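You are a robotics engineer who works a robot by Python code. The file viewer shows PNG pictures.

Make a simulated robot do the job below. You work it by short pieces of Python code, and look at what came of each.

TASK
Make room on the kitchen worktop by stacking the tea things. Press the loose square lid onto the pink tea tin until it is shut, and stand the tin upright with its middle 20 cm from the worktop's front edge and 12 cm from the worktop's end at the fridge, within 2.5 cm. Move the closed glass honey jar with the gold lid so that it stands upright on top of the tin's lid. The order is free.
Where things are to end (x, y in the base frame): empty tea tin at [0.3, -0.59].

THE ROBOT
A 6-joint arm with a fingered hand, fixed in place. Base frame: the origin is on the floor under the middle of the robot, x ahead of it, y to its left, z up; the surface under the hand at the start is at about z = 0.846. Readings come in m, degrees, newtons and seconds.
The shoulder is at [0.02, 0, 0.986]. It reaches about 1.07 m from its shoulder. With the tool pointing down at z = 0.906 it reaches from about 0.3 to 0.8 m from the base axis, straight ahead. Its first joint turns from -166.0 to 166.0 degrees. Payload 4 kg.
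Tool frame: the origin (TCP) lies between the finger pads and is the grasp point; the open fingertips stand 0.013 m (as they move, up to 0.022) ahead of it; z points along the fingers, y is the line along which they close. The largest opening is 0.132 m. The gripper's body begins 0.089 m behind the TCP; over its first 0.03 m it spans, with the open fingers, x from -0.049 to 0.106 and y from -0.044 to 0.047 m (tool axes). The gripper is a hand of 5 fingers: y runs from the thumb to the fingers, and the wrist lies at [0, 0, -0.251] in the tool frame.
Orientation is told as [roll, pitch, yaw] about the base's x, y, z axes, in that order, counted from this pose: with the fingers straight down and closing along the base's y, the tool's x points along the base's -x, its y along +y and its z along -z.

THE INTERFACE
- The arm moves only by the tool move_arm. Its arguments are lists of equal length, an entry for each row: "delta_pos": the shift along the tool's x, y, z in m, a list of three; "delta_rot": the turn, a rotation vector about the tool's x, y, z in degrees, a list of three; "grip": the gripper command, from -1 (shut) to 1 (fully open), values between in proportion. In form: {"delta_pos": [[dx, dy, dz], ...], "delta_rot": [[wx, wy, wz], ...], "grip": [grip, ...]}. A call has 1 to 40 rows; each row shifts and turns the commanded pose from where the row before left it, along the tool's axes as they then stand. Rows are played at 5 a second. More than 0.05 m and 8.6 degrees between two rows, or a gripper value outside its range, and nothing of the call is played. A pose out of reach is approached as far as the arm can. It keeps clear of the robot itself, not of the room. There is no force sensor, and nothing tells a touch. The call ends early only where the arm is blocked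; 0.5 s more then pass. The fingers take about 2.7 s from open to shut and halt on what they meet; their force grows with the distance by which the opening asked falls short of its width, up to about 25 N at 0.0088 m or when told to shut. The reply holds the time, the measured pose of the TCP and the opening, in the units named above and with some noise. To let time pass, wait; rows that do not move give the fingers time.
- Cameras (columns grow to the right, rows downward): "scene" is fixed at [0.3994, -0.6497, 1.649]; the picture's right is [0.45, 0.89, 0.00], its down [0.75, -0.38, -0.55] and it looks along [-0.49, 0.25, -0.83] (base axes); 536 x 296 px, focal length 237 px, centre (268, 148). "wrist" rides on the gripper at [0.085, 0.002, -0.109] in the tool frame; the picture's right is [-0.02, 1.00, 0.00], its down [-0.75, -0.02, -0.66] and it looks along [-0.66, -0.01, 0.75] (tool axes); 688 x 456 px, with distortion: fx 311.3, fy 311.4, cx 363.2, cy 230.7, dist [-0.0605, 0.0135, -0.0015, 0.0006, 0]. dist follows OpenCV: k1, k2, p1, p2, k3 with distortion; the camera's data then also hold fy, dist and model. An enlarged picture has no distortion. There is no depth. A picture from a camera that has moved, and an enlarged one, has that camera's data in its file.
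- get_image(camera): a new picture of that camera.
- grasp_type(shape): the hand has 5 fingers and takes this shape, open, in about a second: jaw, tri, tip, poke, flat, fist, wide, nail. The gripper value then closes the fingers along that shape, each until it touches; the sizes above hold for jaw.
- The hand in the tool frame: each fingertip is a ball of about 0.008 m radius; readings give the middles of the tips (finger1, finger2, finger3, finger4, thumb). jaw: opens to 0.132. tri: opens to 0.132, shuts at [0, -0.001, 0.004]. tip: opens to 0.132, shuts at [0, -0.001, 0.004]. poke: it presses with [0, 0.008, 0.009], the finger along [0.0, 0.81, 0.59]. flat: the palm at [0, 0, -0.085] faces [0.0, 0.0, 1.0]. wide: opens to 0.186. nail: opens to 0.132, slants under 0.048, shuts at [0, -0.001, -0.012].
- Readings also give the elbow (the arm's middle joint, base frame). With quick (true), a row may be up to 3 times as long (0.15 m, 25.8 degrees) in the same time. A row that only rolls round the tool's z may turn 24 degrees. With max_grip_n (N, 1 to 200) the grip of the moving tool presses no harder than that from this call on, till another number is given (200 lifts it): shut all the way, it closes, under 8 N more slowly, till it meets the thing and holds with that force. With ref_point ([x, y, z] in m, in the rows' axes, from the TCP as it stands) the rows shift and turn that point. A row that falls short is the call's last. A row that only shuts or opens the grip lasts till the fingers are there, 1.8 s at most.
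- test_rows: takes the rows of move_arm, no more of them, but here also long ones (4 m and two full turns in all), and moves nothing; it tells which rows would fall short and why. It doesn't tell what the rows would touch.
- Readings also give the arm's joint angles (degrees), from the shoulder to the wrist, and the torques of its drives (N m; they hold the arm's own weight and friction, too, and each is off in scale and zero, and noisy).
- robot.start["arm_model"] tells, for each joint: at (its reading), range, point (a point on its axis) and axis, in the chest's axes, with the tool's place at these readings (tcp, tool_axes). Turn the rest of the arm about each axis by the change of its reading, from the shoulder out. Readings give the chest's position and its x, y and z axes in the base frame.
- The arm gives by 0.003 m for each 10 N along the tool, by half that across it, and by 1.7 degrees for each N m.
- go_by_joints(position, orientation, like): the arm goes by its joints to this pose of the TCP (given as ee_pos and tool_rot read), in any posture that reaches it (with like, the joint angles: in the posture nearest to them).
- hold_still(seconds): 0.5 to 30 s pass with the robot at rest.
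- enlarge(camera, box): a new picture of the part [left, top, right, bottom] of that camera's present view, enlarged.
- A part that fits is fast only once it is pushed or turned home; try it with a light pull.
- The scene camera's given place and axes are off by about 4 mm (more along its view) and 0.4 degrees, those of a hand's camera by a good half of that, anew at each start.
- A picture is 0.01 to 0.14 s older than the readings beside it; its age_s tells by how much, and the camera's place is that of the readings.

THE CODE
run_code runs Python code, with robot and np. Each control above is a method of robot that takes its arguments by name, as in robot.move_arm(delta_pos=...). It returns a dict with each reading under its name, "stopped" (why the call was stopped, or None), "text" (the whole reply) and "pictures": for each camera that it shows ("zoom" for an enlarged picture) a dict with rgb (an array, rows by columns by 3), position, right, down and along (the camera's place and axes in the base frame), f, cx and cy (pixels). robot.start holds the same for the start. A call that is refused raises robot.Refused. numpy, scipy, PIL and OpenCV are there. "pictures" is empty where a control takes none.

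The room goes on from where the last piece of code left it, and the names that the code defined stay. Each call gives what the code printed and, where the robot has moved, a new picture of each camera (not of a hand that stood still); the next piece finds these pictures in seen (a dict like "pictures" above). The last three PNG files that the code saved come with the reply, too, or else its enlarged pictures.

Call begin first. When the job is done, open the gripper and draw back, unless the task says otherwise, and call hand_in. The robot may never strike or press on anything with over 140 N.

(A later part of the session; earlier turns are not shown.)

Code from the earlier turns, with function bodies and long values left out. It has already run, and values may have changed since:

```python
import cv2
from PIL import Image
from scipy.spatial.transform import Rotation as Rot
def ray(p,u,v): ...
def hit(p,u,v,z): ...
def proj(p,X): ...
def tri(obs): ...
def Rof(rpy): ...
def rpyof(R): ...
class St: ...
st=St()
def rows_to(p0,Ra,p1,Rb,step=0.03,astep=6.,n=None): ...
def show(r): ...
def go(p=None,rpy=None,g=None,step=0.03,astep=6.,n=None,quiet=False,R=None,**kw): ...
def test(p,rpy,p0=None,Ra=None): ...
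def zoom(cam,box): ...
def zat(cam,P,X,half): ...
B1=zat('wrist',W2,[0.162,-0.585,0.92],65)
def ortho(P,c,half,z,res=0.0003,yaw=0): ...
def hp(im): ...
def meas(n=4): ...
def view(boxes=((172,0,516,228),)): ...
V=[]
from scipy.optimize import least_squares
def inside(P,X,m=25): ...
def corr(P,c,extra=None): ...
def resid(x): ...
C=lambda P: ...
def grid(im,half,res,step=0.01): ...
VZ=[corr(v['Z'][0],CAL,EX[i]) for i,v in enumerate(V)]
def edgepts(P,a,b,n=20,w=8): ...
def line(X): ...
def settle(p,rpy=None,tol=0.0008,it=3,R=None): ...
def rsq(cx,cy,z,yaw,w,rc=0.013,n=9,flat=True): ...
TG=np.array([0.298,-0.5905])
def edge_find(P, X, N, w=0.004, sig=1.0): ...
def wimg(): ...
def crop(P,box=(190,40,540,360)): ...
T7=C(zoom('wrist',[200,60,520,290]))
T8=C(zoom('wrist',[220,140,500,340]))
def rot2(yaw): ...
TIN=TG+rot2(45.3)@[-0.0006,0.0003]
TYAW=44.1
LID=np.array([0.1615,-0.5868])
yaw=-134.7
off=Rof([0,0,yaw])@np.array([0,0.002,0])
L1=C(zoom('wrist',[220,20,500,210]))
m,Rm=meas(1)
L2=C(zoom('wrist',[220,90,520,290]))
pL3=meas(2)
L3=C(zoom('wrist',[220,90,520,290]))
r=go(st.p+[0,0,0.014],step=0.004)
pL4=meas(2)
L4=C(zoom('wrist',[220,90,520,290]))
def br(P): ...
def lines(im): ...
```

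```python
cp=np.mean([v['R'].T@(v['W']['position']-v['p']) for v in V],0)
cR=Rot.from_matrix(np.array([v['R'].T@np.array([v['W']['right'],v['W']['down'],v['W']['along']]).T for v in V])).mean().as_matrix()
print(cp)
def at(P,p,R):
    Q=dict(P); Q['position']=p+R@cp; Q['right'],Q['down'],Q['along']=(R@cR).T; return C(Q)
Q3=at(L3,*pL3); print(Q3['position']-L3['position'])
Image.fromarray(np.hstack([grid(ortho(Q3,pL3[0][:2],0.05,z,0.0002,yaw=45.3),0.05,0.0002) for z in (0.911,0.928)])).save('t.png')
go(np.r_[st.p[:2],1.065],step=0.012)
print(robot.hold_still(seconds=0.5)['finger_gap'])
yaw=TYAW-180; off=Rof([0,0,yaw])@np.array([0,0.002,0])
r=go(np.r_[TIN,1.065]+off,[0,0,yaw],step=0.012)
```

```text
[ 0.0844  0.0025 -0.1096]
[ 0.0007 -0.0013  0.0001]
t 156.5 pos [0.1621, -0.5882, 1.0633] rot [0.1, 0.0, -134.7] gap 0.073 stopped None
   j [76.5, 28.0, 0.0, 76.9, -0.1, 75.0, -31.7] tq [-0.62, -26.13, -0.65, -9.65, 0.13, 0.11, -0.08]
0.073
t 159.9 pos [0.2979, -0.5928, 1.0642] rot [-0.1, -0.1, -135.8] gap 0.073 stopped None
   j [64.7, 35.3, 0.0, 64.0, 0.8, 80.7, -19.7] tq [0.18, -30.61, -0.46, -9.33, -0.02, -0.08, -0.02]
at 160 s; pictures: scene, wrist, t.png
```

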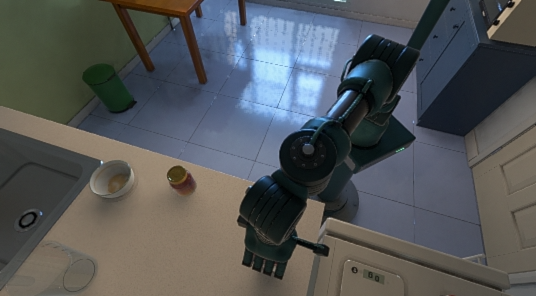

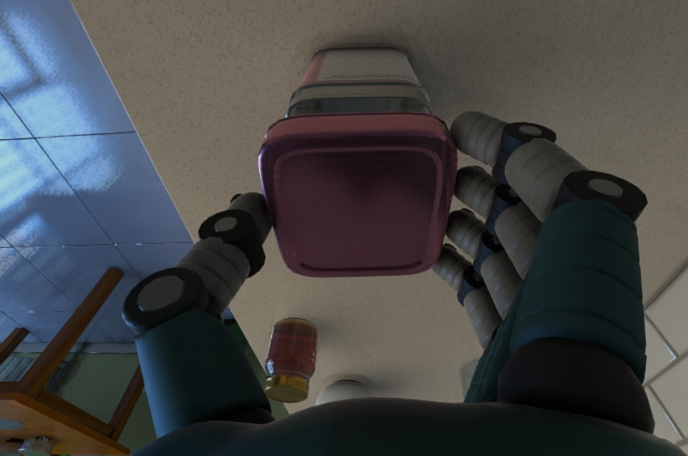

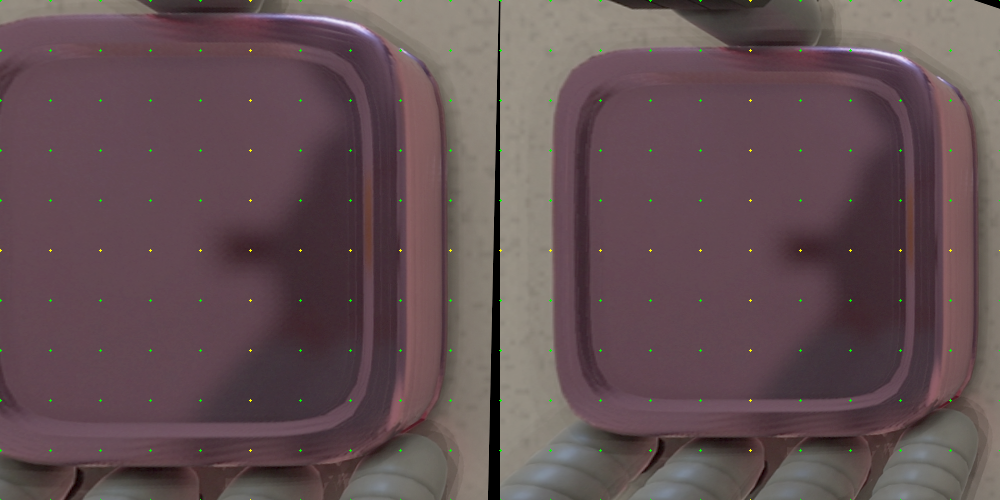

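```python
LOFF=np.array([-0.0008,0.0018])
def look_rel(zs=(1.026,0.911),name='t.png'):
    p,R=meas(2); Zp=zoom('wrist',[240,30,480,190]); Q=at(Zp,p,R); yw=rpyof(R)[2]+180
    c=p[:2]+rot2(yw)@LOFF
    print('tcp',p,rpyof(R),'lid centre',c,'tin-lid (u,v)',rot2(yw).T@(TIN-c))
    ims=[]
    for z in zs:
        im=grid(ortho(Q,c,0.05,z,0.0002,yaw=yw),0.05,0.0002)
        X,_=rsq(0,0,0,0,0.0737,rc=0.015,n=14,flat=False)
        for x in X: cv2.circle(im,(int(round(249.5+x[0]/0.0002)),int(round(249.5-x[1]/0.0002))),1,(255,0,0),-1)
        ims.append(im)
    Image.fromarray(np.hstack(ims+[cv2.resize(br(Zp),(757,500))])).save(name)
    return Q,p,R
Q,p,R=look_rel()
```

```text
tcp [ 0.2976 -0.5928  1.0642] [   0.    -0.1 -135.8] lid centre [ 0.2958 -0.5921] tin-lid (u,v) [ 0.0021 -0.0001]
at 161 s; pictures: scene, wrist, t.png
```

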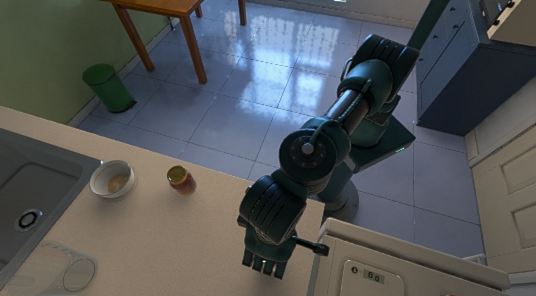

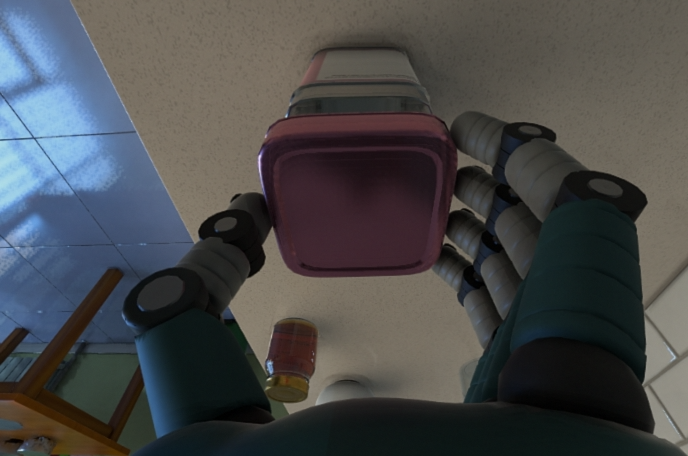

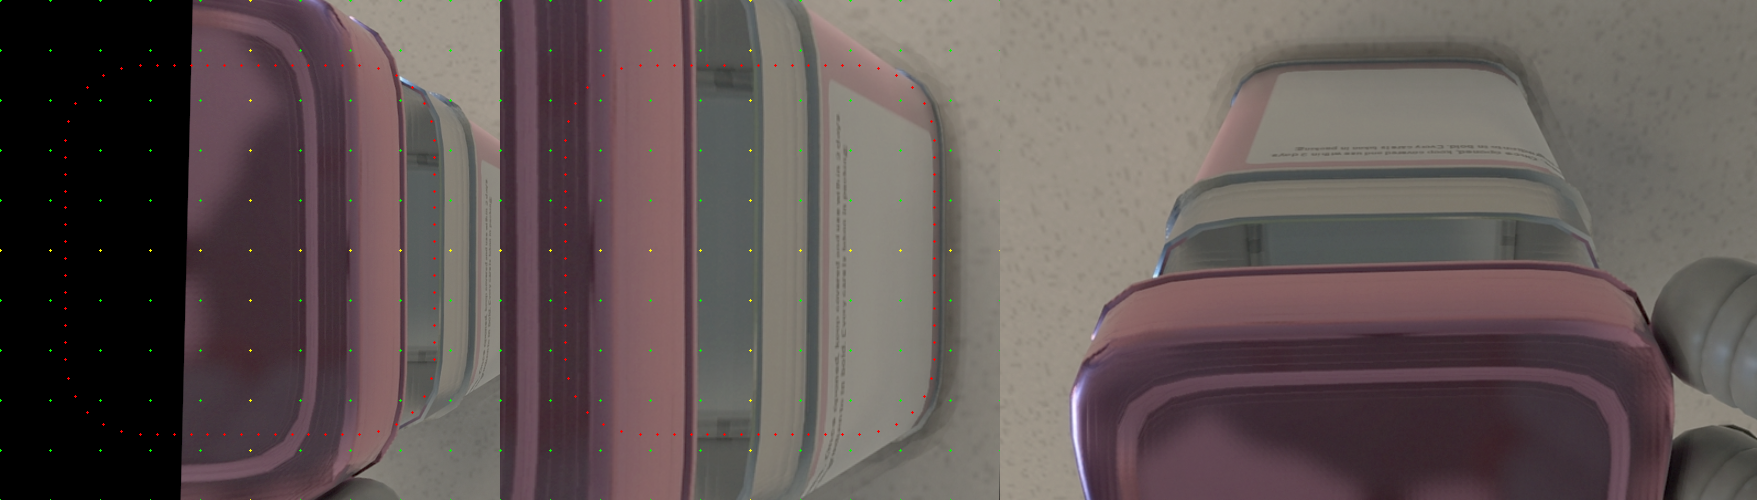

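```python
TCPXY=np.array([0.2992,-0.5918])
go(np.r_[st.p[:2]+(TCPXY-p[:2])*0.7,1.046],step=0.004)
m,Rm=settle(np.r_[TCPXY,1.044],tol=0.0007)
Q,p,R=look_rel(zs=(1.026,))
```

```text
t 162.1 pos [0.2998, -0.5911, 1.0439] rot [-0.1, -0.1, -135.8] gap 0.073 stopped None
   j [64.6, 35.4, 0.0, 66.9, 0.4, 77.7, -19.3] tq [0.1, -30.22, -0.53, -9.27, -0.07, -0.05, -0.04]
settled [ 0.2981 -0.5932  1.0444] [   0.    -0.1 -135.8] cmd [ 0.2995 -0.5926  1.0453]
tcp [ 0.2981 -0.5932  1.0444] [   0.    -0.1 -135.8] lid centre [ 0.2963 -0.5925] tin-lid (u,v) [0.002  0.0005]
at 168 s; pictures: scene, wrist, t.png
```

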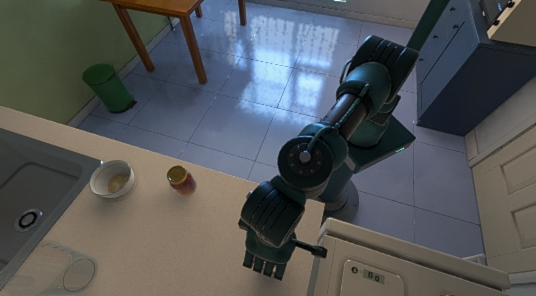

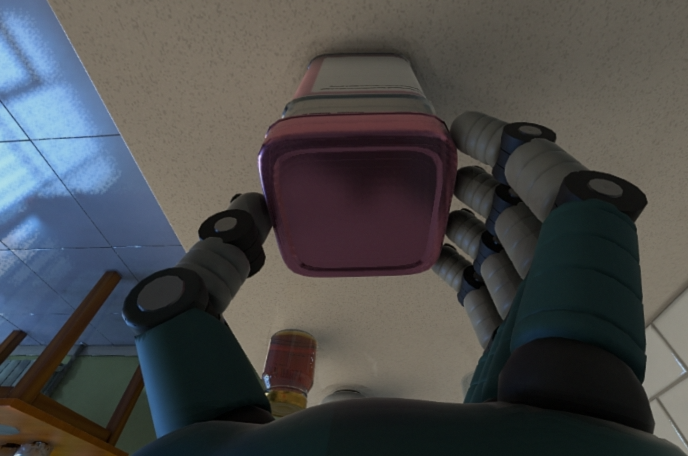

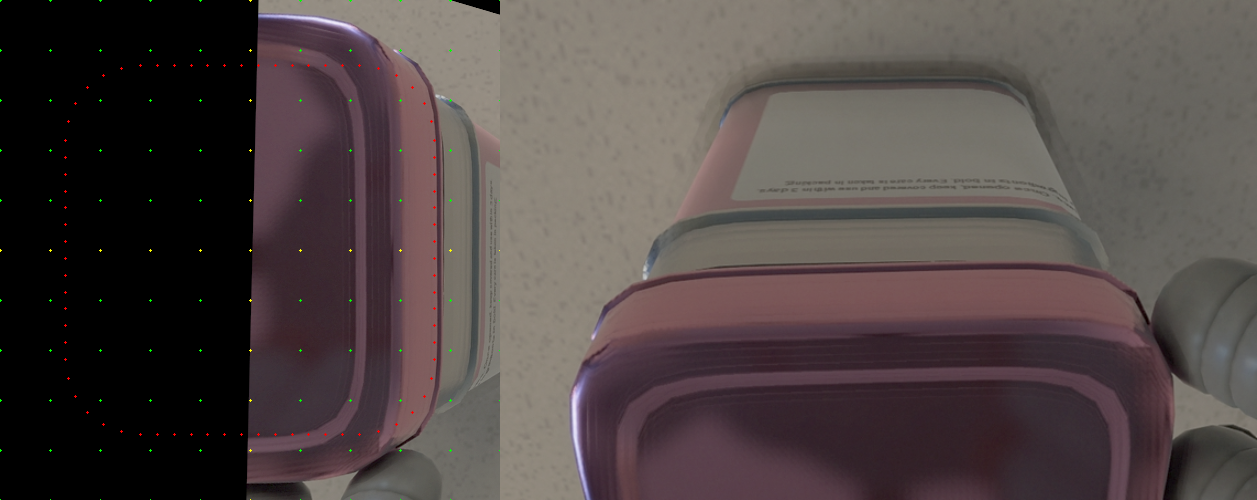

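```python
for k in range(5):
    e=TCPXY-p[:2]
    if np.linalg.norm(e)<0.0008: break
    go(st.p+np.r_[0.4*e,-0.0006 if p[2]>1.0425 else 0],quiet=True); p,R=meas(2); print(p,st.p,TCPXY-p[:2])
Q,p,R=look_rel(zs=(1.026,)); show(st.last)
```

```text
[ 0.2999 -0.5906  1.0447] [ 0.2999 -0.5921  1.0447] [-0.0007 -0.0012]
[ 0.2984 -0.593   1.0429] [ 0.2997 -0.5926  1.0441] [0.0008 0.0012]
[ 0.2999 -0.5922  1.0424] [ 0.3    -0.5921  1.0435] [-0.0007  0.0004]
[ 0.2988 -0.5918  1.0421] [ 0.2997 -0.5919  1.0435] [0.0004 0.    ]
tcp [ 0.2988 -0.5918  1.0421] [   0.    -0.1 -135.8] lid centre [ 0.297  -0.5911] tin-lid (u,v) [ 0.0005 -0.    ]
t 175.3 pos [0.2988, -0.5918, 1.0421] rot [0.0, -0.1, -135.8] gap 0.073 stopped None
   j [64.7, 35.5, 0.0, 67.2, 0.4, 77.4, -19.3] tq [0.1, -30.03, -0.47, -9.51, 0.01, -0.04, -0.07]
at 175 s; pictures: scene, wrist, t.png
```

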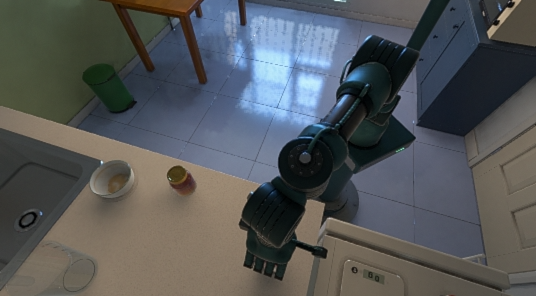

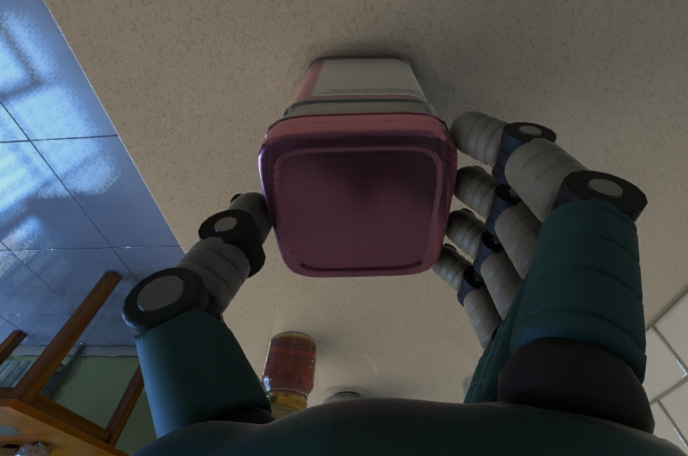

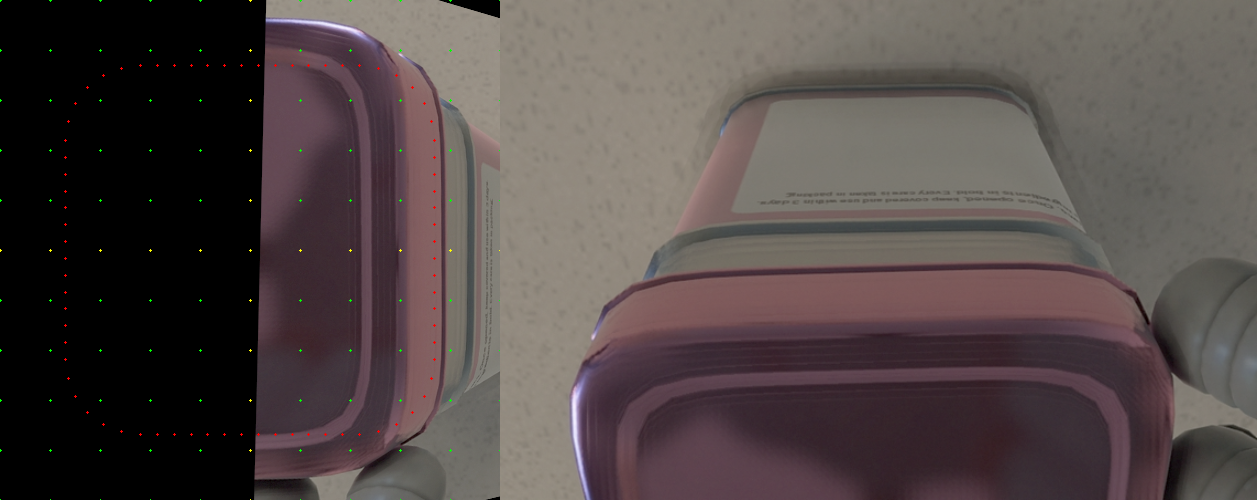

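```python
I=[]
for k in range(6):
    go(st.p+[0,0,-0.002],quiet=True); r=robot.hold_still(seconds=0.5)
    print(round(st.p[2],4),r['ee_pos'],r['tool_rot'],r['joint torques'][1:6],r['finger_gap'],[f[2] for f in r['fingertips']])
    I.append(zoom('wrist',[240,30,480,190]))
    if r['ee_pos'][2]-st.p[2]>0.002: break
Image.fromarray(np.hstack([br(I[0]),br(I[-1])])).save('t.png')
```

```text
1.0415 [0.2986, -0.5912, 1.0408] [0.0, -0.1, -135.8] [-30.4, -0.5, -9.67, 0.0, 0.01] 0.073 [0.0052, 0.0051, 0.0054, 0.0054, 0.0023]
1.0395 [0.2999, -0.5908, 1.0381] [0.0, -0.1, -135.8] [-30.21, -0.58, -9.64, 0.02, -0.02] 0.073 [0.0052, 0.0051, 0.0054, 0.0054, 0.0023]
1.0375 [0.3001, -0.5922, 1.0372] [0.1, -0.3, -135.8] [-28.9, -0.65, -8.07, 0.03, 0.09] 0.0729 [0.0052, 0.0051, 0.0054, 0.0054, 0.0023]
1.0355 [0.3006, -0.5917, 1.0367] [0.2, -0.4, -135.7] [-26.76, -0.65, -7.81, 0.09, 0.08] 0.0728 [0.0052, 0.0051, 0.0054, 0.0054, 0.0024]
1.0335 [0.2996, -0.5921, 1.0342] [0.0, -0.4, -135.7] [-25.35, -0.36, -7.8, 0.01, -0.19] 0.0729 [0.0052, 0.0051, 0.0054, 0.0039, 0.0024]
1.0315 [0.3004, -0.5913, 1.0334] [0.0, -0.4, -135.7] [-25.29, -0.28, -7.56, 0.07, -0.16] 0.0729 [0.0052, 0.0051, 0.0054, 0.0039, 0.0024]
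at 181 s; pictures: scene, wrist, t.png
```

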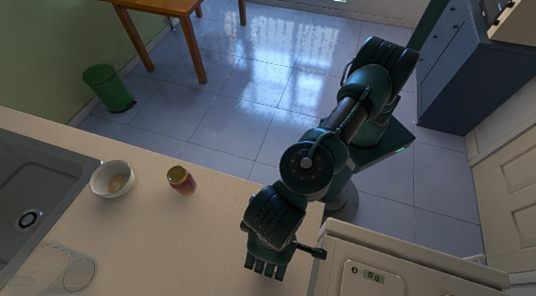

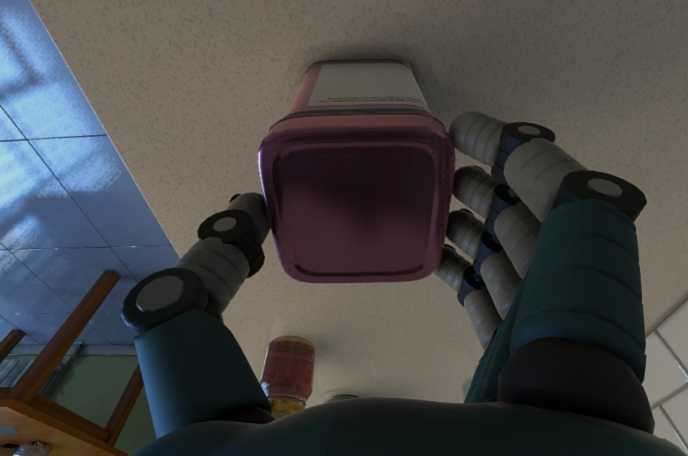

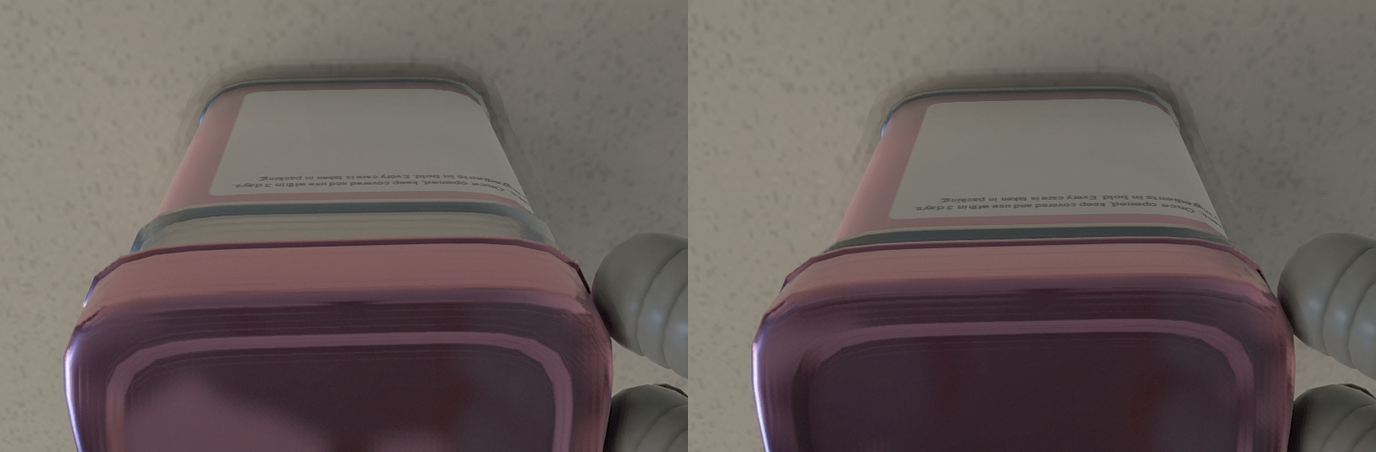

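```python
p,R=meas(2); L5=zoom('wrist',[220,90,520,290]); 
Image.fromarray(np.hstack([lines(br(L4)),lines(br(L5))])).save('t.png')
Q5=at(L5,p,R); yw=rpyof(R)[2]+180
Image.fromarray(np.hstack([grid(ortho(Q5,TIN,0.05,z,0.0002,yaw=TYAW),0.05,0.0002) for z in (1.02,1.037)])).save('t2.png')
sc=zoom('scene',[230,210,320,290])
```

```text
at 182 s; pictures: scene, wrist, t.png, t2.png
```

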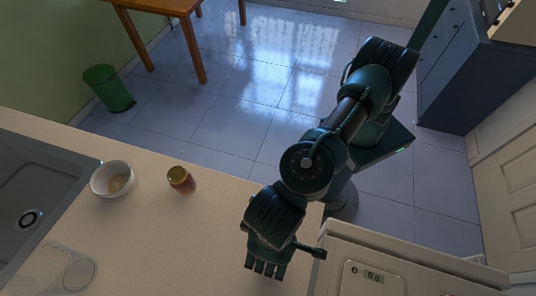

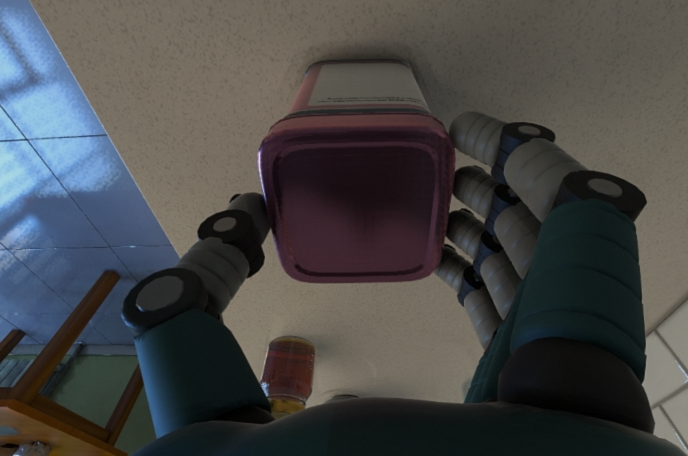

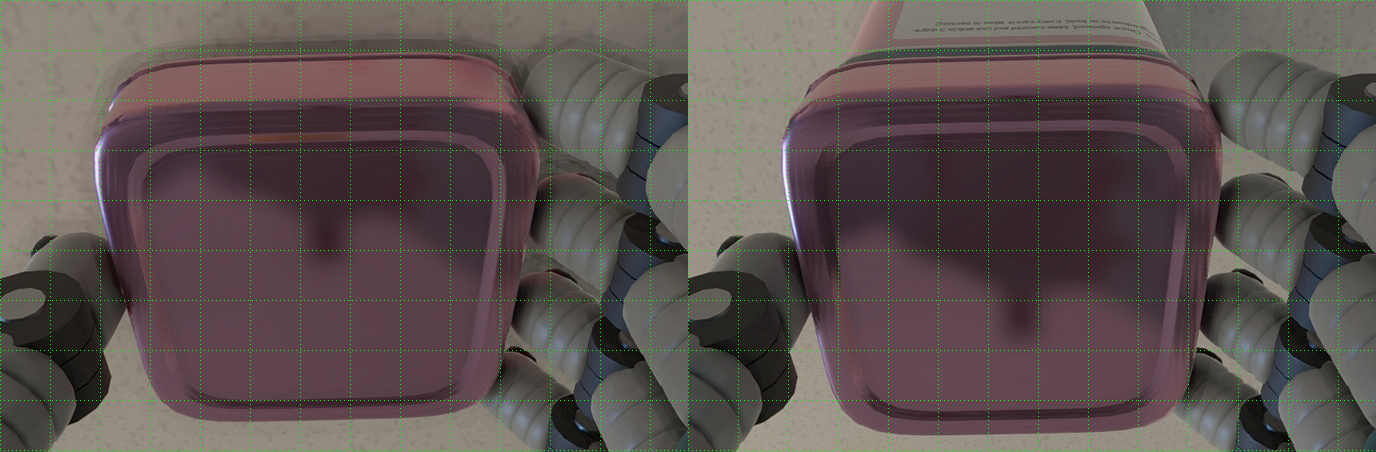

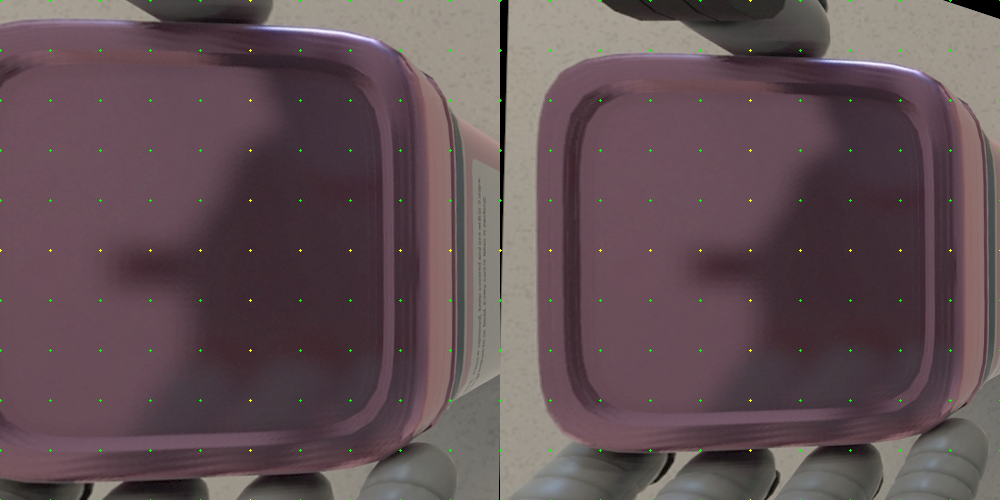

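```python
I3=np.eye(3)
def toolcam(P): return at(P,np.zeros(3),I3)
def hit_t(P,u,v,z): return hit(P,u,v,z)
# lid level in hand (L4): tool z of top rim and bottom edge
ztop=0.9247-0.928; zbot=0.9247-0.911
TL4=toolcam(L4); TL5=toolcam(L5)
def colprof(P,x,y0,y1):
    g=cv2.GaussianBlur(P['rgb'].astype(np.float32),(0,0),1)[y0:y1,x-15:x+15].mean(1); return g
obs4=[(325,131,ztop),(325,419,ztop+0.0005),(325,55,zbot)]
obs5=[(325,121),(325,433),(325,56)]
M=np.array([hit(TL4,u,v,z) for u,v,z in obs4]); print(M)
def f(x):
    Rr=Rot.from_rotvec([0,x[2],0]).as_matrix(); X=M@Rr.T+[x[0],0,x[1]]
    return np.r_[proj(TL5,X)[:,1]-[o[1] for o in obs5]]
so=least_squares(f,[0,0,0],x_scale=[1e-3,1e-3,1e-2]); print(so.x[:2],np.degrees(so.x[2]))
def side(P,y):
    g=P['rgb'][y-2:y+3].astype(float).mean(0); return g
Rr=Rot.from_rotvec([0,so.x[2],0]).as_matrix()
for nm,X in dict(near=[0.0382,-0.0018,zbot],far=[-0.0398,-0.0018,zbot]).items():
    Xw=p+R@(Rr@np.array(X)+[so.x[0],0,so.x[1]]); print(nm,rot2(TYAW).T@(Xw[:2]-TIN),Xw[2])
print(p,st.p,rpyof(R))
```

```text
[[ 0.033   0.0001 -0.0033]
 [-0.0398 -0.0015 -0.0028]
 [ 0.0393  0.0004  0.0137]]
[ 0.0002 -0.0006] -6.124453648517502
near [ 0.0384 -0.0006] 1.0159421581966397
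far [-0.0391 -0.0009] 1.024805084212597
[ 0.3004 -0.5913  1.0333] [ 0.2997 -0.5919  1.0315] [   0.     -0.4  -135.65]
at 182 s; pictures: none, as the robot has not moved
```

```python
U=np.r_[rot2(TYAW)[:,0],0]; Vv=np.r_[rot2(TYAW)[:,1],0]
piv=np.r_[TIN,1.025]-0.038*U
def swing(deg,piv,shift=(0,0,0),n=8):
    ax=st.R[:,1]; Rw=Rot.from_rotvec(np.radians(deg)*ax).as_matrix()
    return go(piv+Rw@(st.p-piv)+np.array(shift),R=Rw@st.R,n=n)
go(st.p+[0,0,0.0022],n=2)
r=swing(5.0,piv,-0.001*U)
p,R=meas(2); show(st.last); L6=zoom('wrist',[220,90,520,290]); L6b=zoom('wrist',[240,30,480,190])
Image.fromarray(np.hstack([lines(br(L6)),br(L6b)])).save('t.png')
```

```text
t 182.7 pos [0.3007, -0.591, 1.034] rot [-0.1, -0.4, -135.7] gap 0.0729 stopped None
   j [64.3, 35.7, 0.0, 68.2, 1.6, 76.1, -20.2] tq [-0.04, -26.94, -0.7, -8.56, -0.1, 0.03, -0.02]
t 184.7 pos [0.2973, -0.5946, 1.0364] rot [0.1, 5.0, -135.9] gap 0.0727 stopped None
   j [69.8, 37.8, 0.0, 64.2, -24.3, 79.0, 0.0] tq [-0.19, -30.36, -0.3, -9.66, -0.14, -0.11, -0.03]
t 185.7 pos [0.2973, -0.5945, 1.0365] rot [0.1, 5.0, -135.9] gap 0.0727 stopped None
   j [69.8, 37.8, 0.0, 64.1, -24.6, 79.0, 0.2] tq [-0.3, -30.97, -0.25, -9.54, -0.09, 0.03, -0.04]
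at 186 s; pictures: scene, wrist, t.png
```

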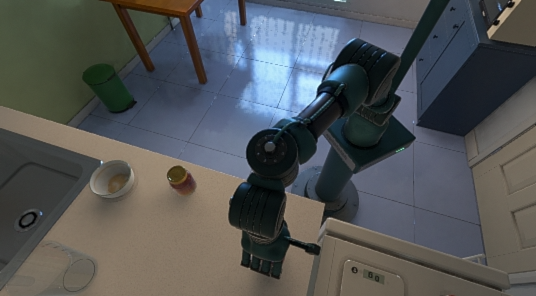

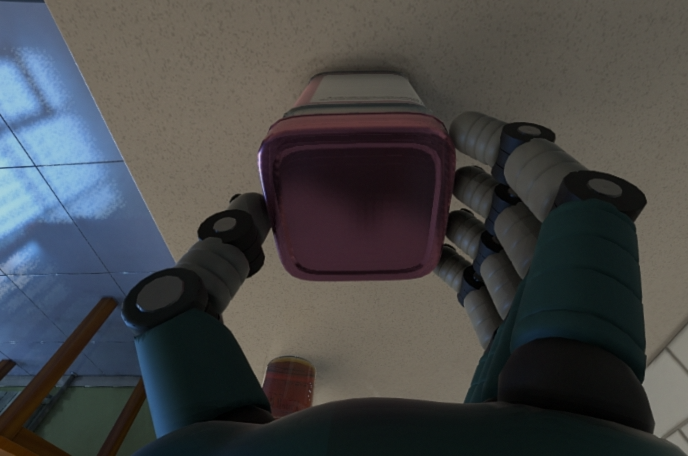

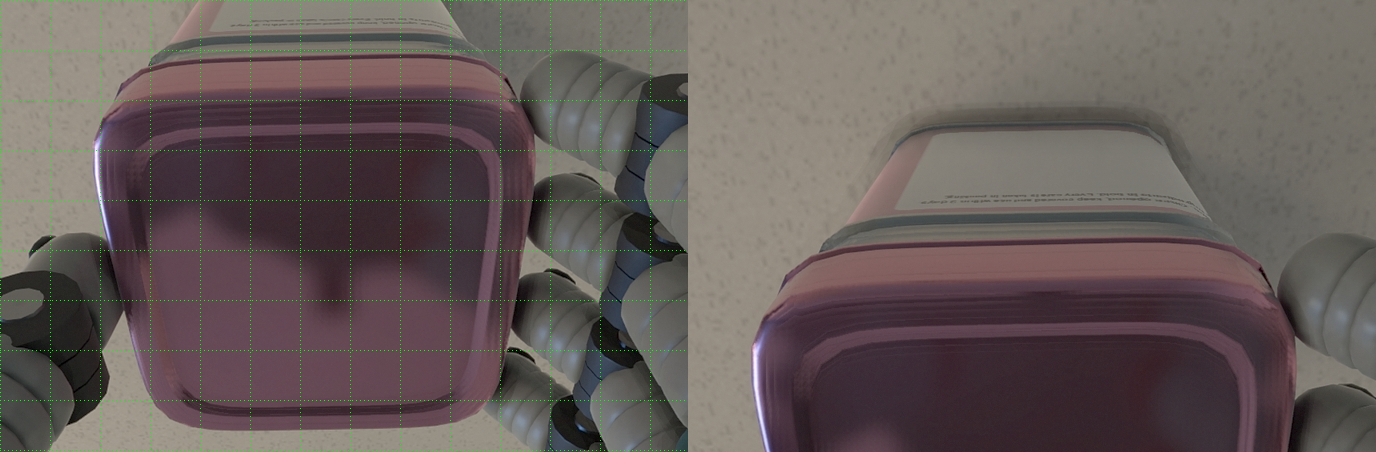

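```python
def lidpose(L,p,R,verbose=True):
    TL=toolcam(L); ys=[]
    def prof(P,x):
        g=cv2.GaussianBlur(P['rgb'].astype(np.float32),(0,0),0.8)[:,x-25:x+25].mean(1); return g/g[150:200].mean()
    def edges(P):
        g=prof(P,325); lum=g.mean(1); d=np.gradient(lum); ch=np.gradient(g[:,1])
        def pk(a,lo,hi):
            k=lo+np.argmax(a[lo:hi]); return k+0.5*(a[k-1]-a[k+1])/(a[k-1]-2*a[k]+a[k+1])
        return [pk(d,112,142),pk(ch,412,448),pk(np.gradient(g[:,0]),45,70)]
    e4=edges(L4); e=edges(L)
    M=np.array([hit(TL4,325,v,z) for v,z in zip(e4,[ztop,ztop+0.0005,zbot])])
    def f(x):
        Rr=Rot.from_rotvec([0,x[2],0]).as_matrix(); return proj(TL,M@Rr.T+[x[0],0,x[1]])[:,1]-e
    x=least_squares(f,[0,0,0],x_scale=[1e-3,1e-3,1e-2]).x; Rr=Rot.from_rotvec([0,x[2],0]).as_matrix()
    print('edges',np.round(e4,1),np.round(e,1),'in hand',x[:2],np.degrees(x[2]).round(2))
    for nm,X in dict(near=[0.0382,-0.0018,zbot],far=[-0.0398,-0.0018,zbot]).items():
        Xw=p+R@(Rr@np.array(X)+[x[0],0,x[1]]); print('  ',nm,rot2(TYAW).T@(Xw[:2]-TIN),round(Xw[2],4))
lidpose(L6,p,R)
Q6=at(L6b,p,R)
def ov(Qq,z,w=0.0737):
    im=grid(ortho(Qq,TIN,0.05,z,0.0002,yaw=TYAW),0.05,0.0002)
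    X,_=rsq(0,0,0,0,w,rc=0.015,n=14,flat=False)
    for x in X: cv2.circle(im,(int(round(249.5+x[0]/0.0002)),int(round(249.5-x[1]/0.0002))),1,(255,0,0),-1)
    return im[:,300:]
Image.fromarray(np.hstack([ov(Q,0.911),ov(Q6,0.911),ov(T8,0.911),ov(Q,1.01),ov(Q6,1.01),ov(T8,1.01),ov(T7,1.01)])).save('t.png')
```

```text
edges [131.5 419.7  60.4] [123.3 429.1  59.6] in hand [ 0.0004 -0.0006] -4.13
   near [ 0.036  -0.0009] 1.024
   far [-0.042  -0.0009] 1.0228
at 186 s; pictures: t.png
```

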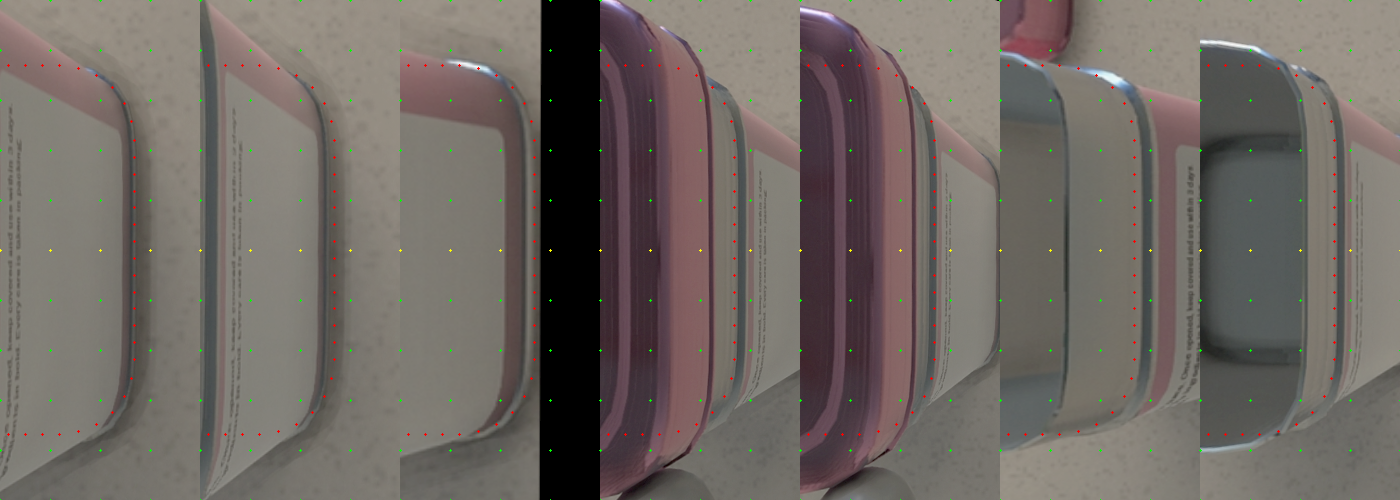

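```python
for k in range(4):
    go(st.p+[0,0,-0.002]+(0.0007*U if k<2 else 0),quiet=True); r=robot.hold_still(seconds=0.5)
    print(round(st.p[2],4),r['ee_pos'],r['tool_rot'],r['joint torques'][1:6],r['finger_gap'],[f[2] for f in r['fingertips']])
    L7=zoom('wrist',[220,90,520,290]); lidpose(L7,np.array(r['ee_pos']),Rof(r['tool_rot']))
    if r['ee_pos'][2]-st.p[2]>0.002: break
L7b=zoom('wrist',[240,30,480,190])
Image.fromarray(np.hstack([lines(br(L7)),br(L7b)])).save('t.png')
```

```text
1.0351 [0.2984, -0.5935, 1.0346] [0.1, 5.0, -135.8] [-30.72, -0.48, -9.46, -0.22, -0.01] 0.0727 [0.0052, 0.0051, 0.0054, 0.0048, 0.0024]
edges [131.5 419.7  60.4] [123.4 429.4  59.8] in hand [ 0.0004 -0.0006] -4.21
   near [ 0.0375 -0.0009] 1.022
   far [-0.0405 -0.001 ] 1.021
1.0331 [0.2985, -0.5931, 1.0325] [0.1, 5.0, -135.9] [-30.83, -0.48, -9.48, -0.28, -0.07] 0.0727 [0.0052, 0.0051, 0.0054, 0.0048, 0.0024]
edges [131.5 419.7  60.4] [123.4 429.3  59.8] in hand [ 0.0004 -0.0006] -4.21
   near [ 0.0379 -0.0007] 1.0199
   far [-0.0401 -0.0007] 1.0188
1.0311 [0.2989, -0.5933, 1.0309] [0.1, 5.0, -135.9] [-31.05, -0.65, -9.38, -0.21, -0.04] 0.0727 [0.0052, 0.0051, 0.0054, 0.0048, 0.0024]
edges [131.5 419.7  60.4] [123.4 429.1  59.7] in hand [ 0.0004 -0.0006] -4.14
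   near [ 0.0381 -0.0012] 1.0184
   far [-0.0399 -0.0011] 1.0172
1.0291 [0.2967, -0.5927, 1.0297] [0.1, 5.0, -135.9] [-31.11, -0.56, -9.53, -0.06, -0.01] 0.0727 [0.0052, 0.0051, 0.0054, 0.0048, 0.0024]
edges [131.5 419.7  60.4] [123.4 429.1  59.5] in hand [ 0.0004 -0.0006] -4.12
   near [0.0369 0.0008] 1.0172
   far [-0.0411  0.0008] 1.016
at 190 s; pictures: scene, wrist, t.png
```

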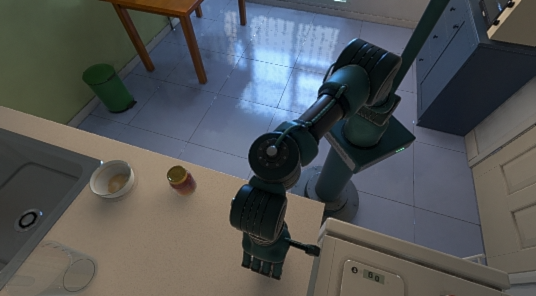

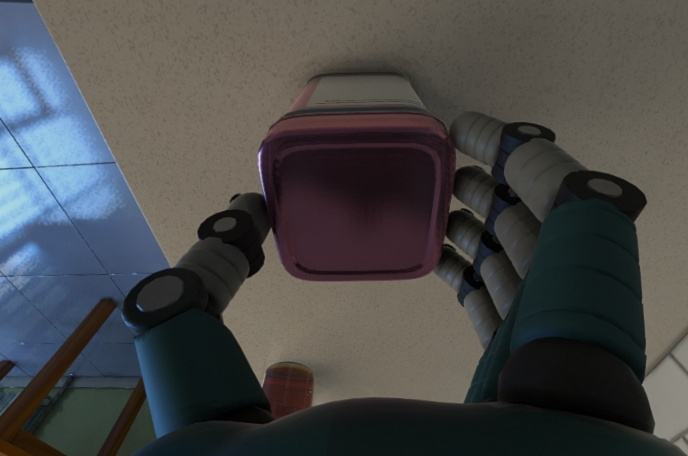

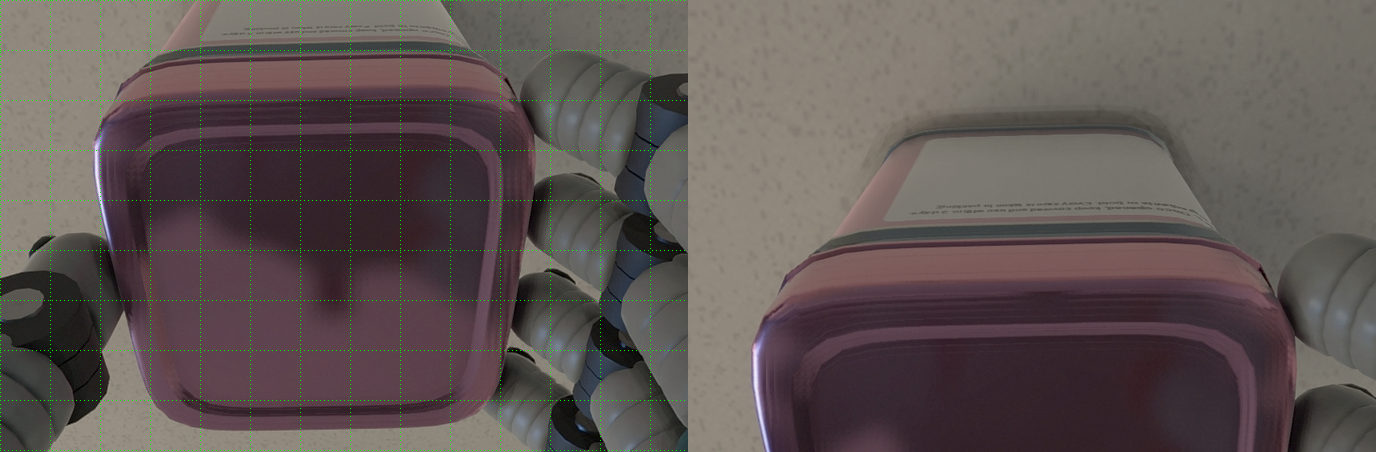

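```python
for k in range(5):
    go(st.p+[0,0,-0.002],quiet=True); r=robot.hold_still(seconds=0.5)
    print(round(st.p[2],4),r['ee_pos'],r['tool_rot'],r['joint torques'][1:6],r['finger_gap'],[f[2] for f in r['fingertips']])
    L7=zoom('wrist',[220,90,520,290]); lidpose(L7,np.array(r['ee_pos']),Rof(r['tool_rot']))
    if r['joint torques'][1]>-26.5: break
L7b=zoom('wrist',[240,30,480,190])
Image.fromarray(np.hstack([lines(br(L7)),br(L7b)])).save('t.png')
```

```text
1.0271 [0.2992, -0.5932, 1.026] [0.1, 5.0, -135.9] [-31.31, -0.45, -9.59, -0.1, 0.01] 0.0727 [0.0052, 0.0051, 0.0054, 0.0048, 0.0024]
edges [131.5 419.7  60.4] [123.4 429.1  59.5] in hand [ 0.0004 -0.0006] -4.12
   near [ 0.0384 -0.0013] 1.0135
   far [-0.0396 -0.0013] 1.0123
1.0251 [0.298, -0.5919, 1.0237] [0.1, 5.0, -135.9] [-30.83, -0.55, -9.38, -0.12, 0.01] 0.0727 [0.0052, 0.0051, 0.0054, 0.0048, 0.0024]
edges [131.5 419.7  60.4] [123.4 429.1  59.6] in hand [ 0.0004 -0.0006] -4.13
   near [0.0384 0.0005] 1.0112
   far [-0.0396  0.0005] 1.01
1.0231 [0.2974, -0.593, 1.0229] [0.1, 5.0, -135.8] [-29.72, -0.45, -8.95, -0.08, -0.03] 0.0727 [0.0052, 0.0051, 0.0054, 0.0048, 0.0024]
edges [131.5 419.7  60.4] [123.  429.9  59.7] in hand [ 0.0005 -0.0007] -4.42
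   near [0.0372 0.0002] 1.0103
   far [-0.0408  0.    ] 1.0095
1.0211 [0.2973, -0.593, 1.0225] [0.1, 4.7, -135.7] [-27.84, -0.45, -7.69, -0.02, -0.11] 0.0726 [0.0052, 0.0051, 0.0054, 0.0048, 0.0024]
edges [131.5 419.7  60.4] [123.  430.9  59.9] in hand [ 0.0005 -0.0009] -4.59
   near [0.037  0.0003] 1.0098
   far [-0.041   0.0001] 1.0097
1.0191 [0.2989, -0.5922, 1.0222] [0.1, 4.7, -135.7] [-24.82, -0.56, -6.54, -0.01, -0.23] 0.0725 [0.0052, 0.0051, 0.0054, 0.0052, 0.0024]
edges [131.5 419.7  60.4] [123.8 432.   60.4] in hand [ 0.0006 -0.0013] -4.54
   near [ 0.0388 -0.0002] 1.0099
   far [-0.0392 -0.0005] 1.0097
at 195 s; pictures: scene, wrist, t.png
```

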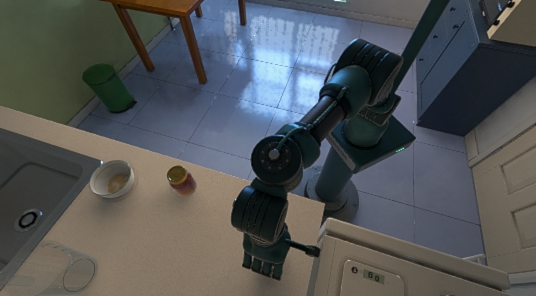

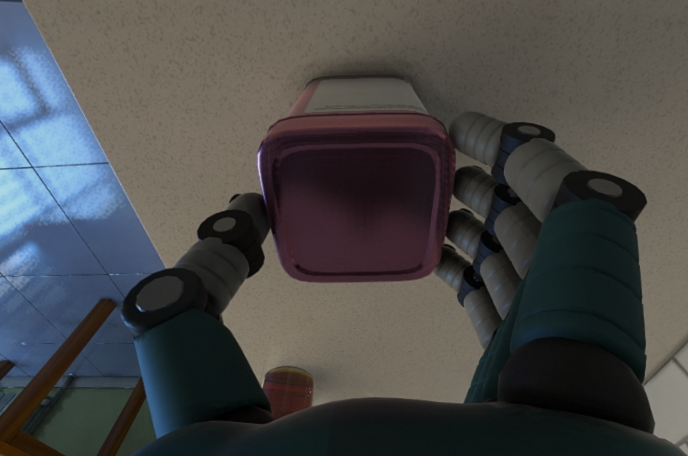

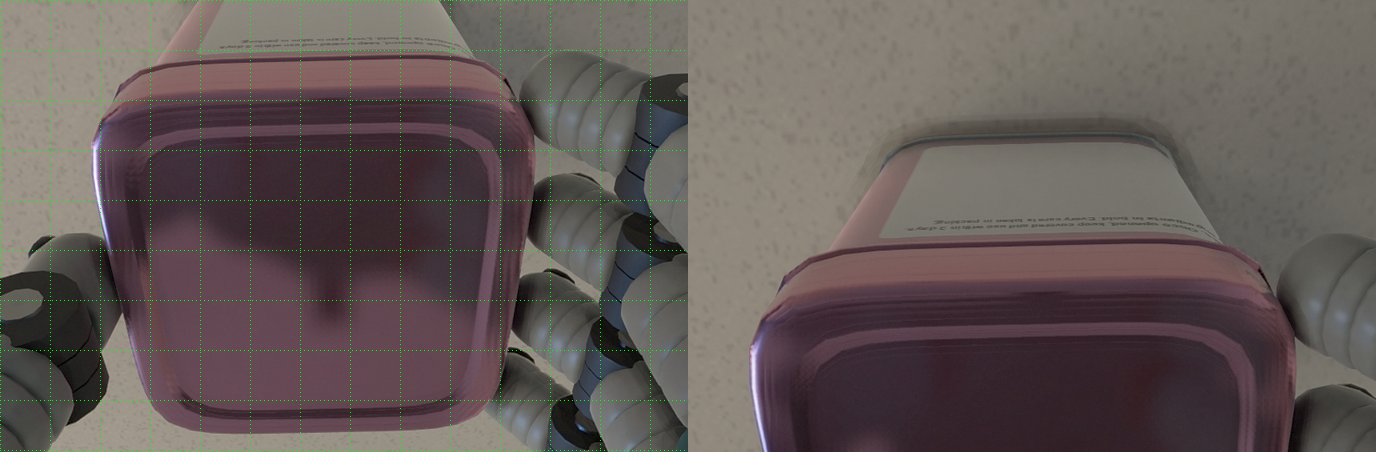

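```python
go(st.p+[0,0,0.003],n=2)
go(g=0.3,quiet=True); go(g=0.6); robot.hold_still(seconds=0.5)
go(st.p+[0,0,0.05],step=0.01)
yaw=TYAW-180
go(np.r_[TIN,1.075]+0.11*U,[0,0,yaw],step=0.02)
go(np.r_[TIN,1.0]+0.14*U,step=0.02)
p,R=meas(2); SIDE0=at(zoom('wrist',[260,220,460,352]),p,R); pside=st.p.copy()
Image.fromarray(br(SIDE0)).save('t.png')
```

```text
t 195.6 pos [0.2989, -0.5921, 1.0225] rot [0.1, 4.7, -135.7] gap 0.0725 stopped None
   j [69.0, 37.6, 0.0, 66.8, -19.7, 76.6, -4.1] tq [0.04, -27.45, -0.54, -8.08, -0.14, -0.01, -0.01]
t 198.0 pos [0.2987, -0.5917, 1.019] rot [0.1, 4.9, -135.9] gap 0.1045 stopped None
   j [69.1, 37.7, 0.0, 67.1, -19.8, 76.3, -4.0] tq [-0.14, -30.72, -0.56, -9.23, -0.12, -0.01, -0.02]
t 199.8 pos [0.298, -0.5923, 1.0606] rot [0.2, 4.9, -135.9] gap 0.1045 stopped None
   j [71.6, 39.4, 0.0, 57.5, -42.0, 83.3, 16.0] tq [0.3, -31.56, -0.43, -9.07, -0.14, -0.12, 0.03]
t 201.5 pos [0.3739, -0.512, 1.0651] rot [0.1, 0.2, -136.0] gap 0.1045 stopped None
   j [55.6, 30.6, 0.0, 72.4, -0.9, 76.9, -8.6] tq [-0.01, -27.74, -0.41, -9.92, -0.08, 0.08, -0.01]
t 203.0 pos [0.3954, -0.4923, 0.9893] rot [0.1, -0.3, -136.0] gap 0.1045 stopped None
   j [52.5, 32.1, 0.0, 81.9, 0.6, 65.8, -7.0] tq [-0.29, -28.68, -0.47, -9.03, -0.07, -0.08, 0.03]
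at 204 s; pictures: scene, wrist, t.png
```

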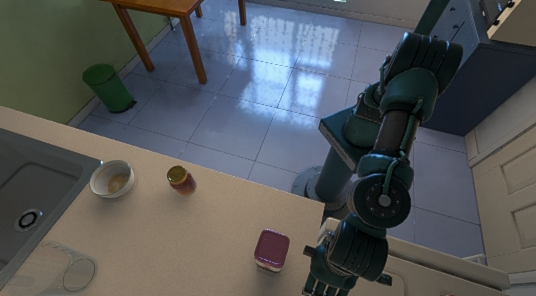

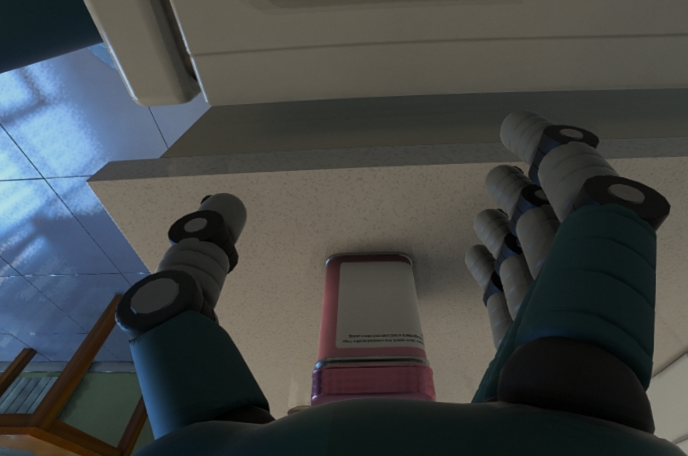

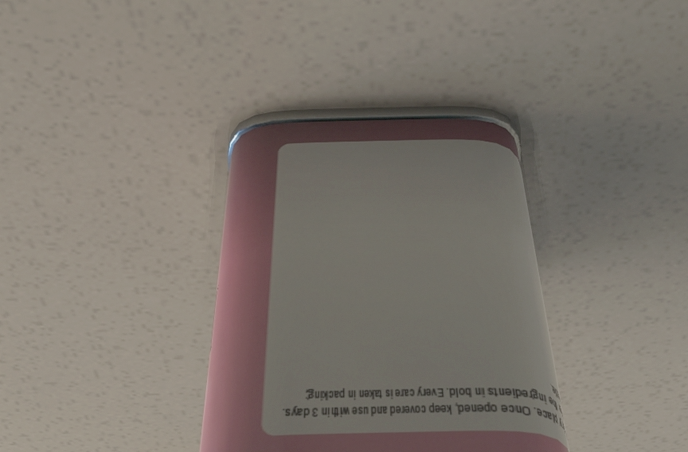

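```python
print(st.last['text'])
st.p=st.p+np.array([0,0,-0.01])
_go=go
def go(*a,**k):
    r=_go(*a,**k)
    if np.linalg.norm(np.array(r['ee_pos'])-st.p)>0.005 and not k.get('quiet'): print('DEVIATION',np.array(r['ee_pos'])-st.p,'\n',r['text'])
    if 'short' in r['text']: print('SHORT:',r['text'])
    return r
pside=st.p.copy()
SIDE1=at(zoom('wrist',[300,320,450,420]),p,R)
def vortho(P,c,e,half=0.05,z0=0.99,z1=1.035,res=0.0001):
    a=np.arange(-half,half,res); zz=np.arange(z1,z0,-res); A,Zz=np.meshgrid(a,zz)
    X=np.stack([c[0]+e[0]*A,c[1]+e[1]*A,Zz],-1).reshape(-1,3); uv=proj(P,X).reshape(*A.shape,2).astype(np.float32)
    im=cv2.remap(br(P),uv[...,0],uv[...,1],cv2.INTER_LINEAR)
    for z in np.arange(z0,z1,0.005): 
        y=int(round((z1-z)/res)); im[max(y-1,0),::8]=(0,255,0); cv2.putText(im,'%.3f'%z,(2,y-3),0,0.4,(255,255,0))
    return im
Image.fromarray(np.vstack([vortho(SIDE1,np.r_[TIN,0]+0.038*U,Vv),vortho(T8,np.r_[TIN,0]+0.038*U,Vv)])).save('t.png')
Image.fromarray(br(SIDE1)[::-1,::-1]).save('t2.png')
```

```text
t: 204.0
ee_pos: [0.3955, -0.4923, 0.9896]
tool_rot: [0.2, -0.2, -135.9]
finger_gap: 0.1045
shape: jaw
fingertips: [[0.0346, 0.0608, 0.0062], [0.0123, 0.0602, 0.0059], [-0.0117, 0.0602, 0.0056], [-0.0351, 0.0593, 0.005], [-0.0003, -0.0634, 0.0027]]
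joint angles: [52.5, 32.1, 0.0, 82.0, 0.5, 65.8, -6.9]
joint torques: [-0.2, -28.13, -0.45, -9.46, 0.03, -0.02, 0.02]
elbow: [0.1898, -0.2173, 1.348]
chest position: [0.0002, 0.0003, 0.986]
chest axes: [[1.0, 0.0, 0.0], [0.0, 1.0, 0.0], [0.0, 0.0, 1.0]]
at 204 s; pictures: t.png, t2.png
```

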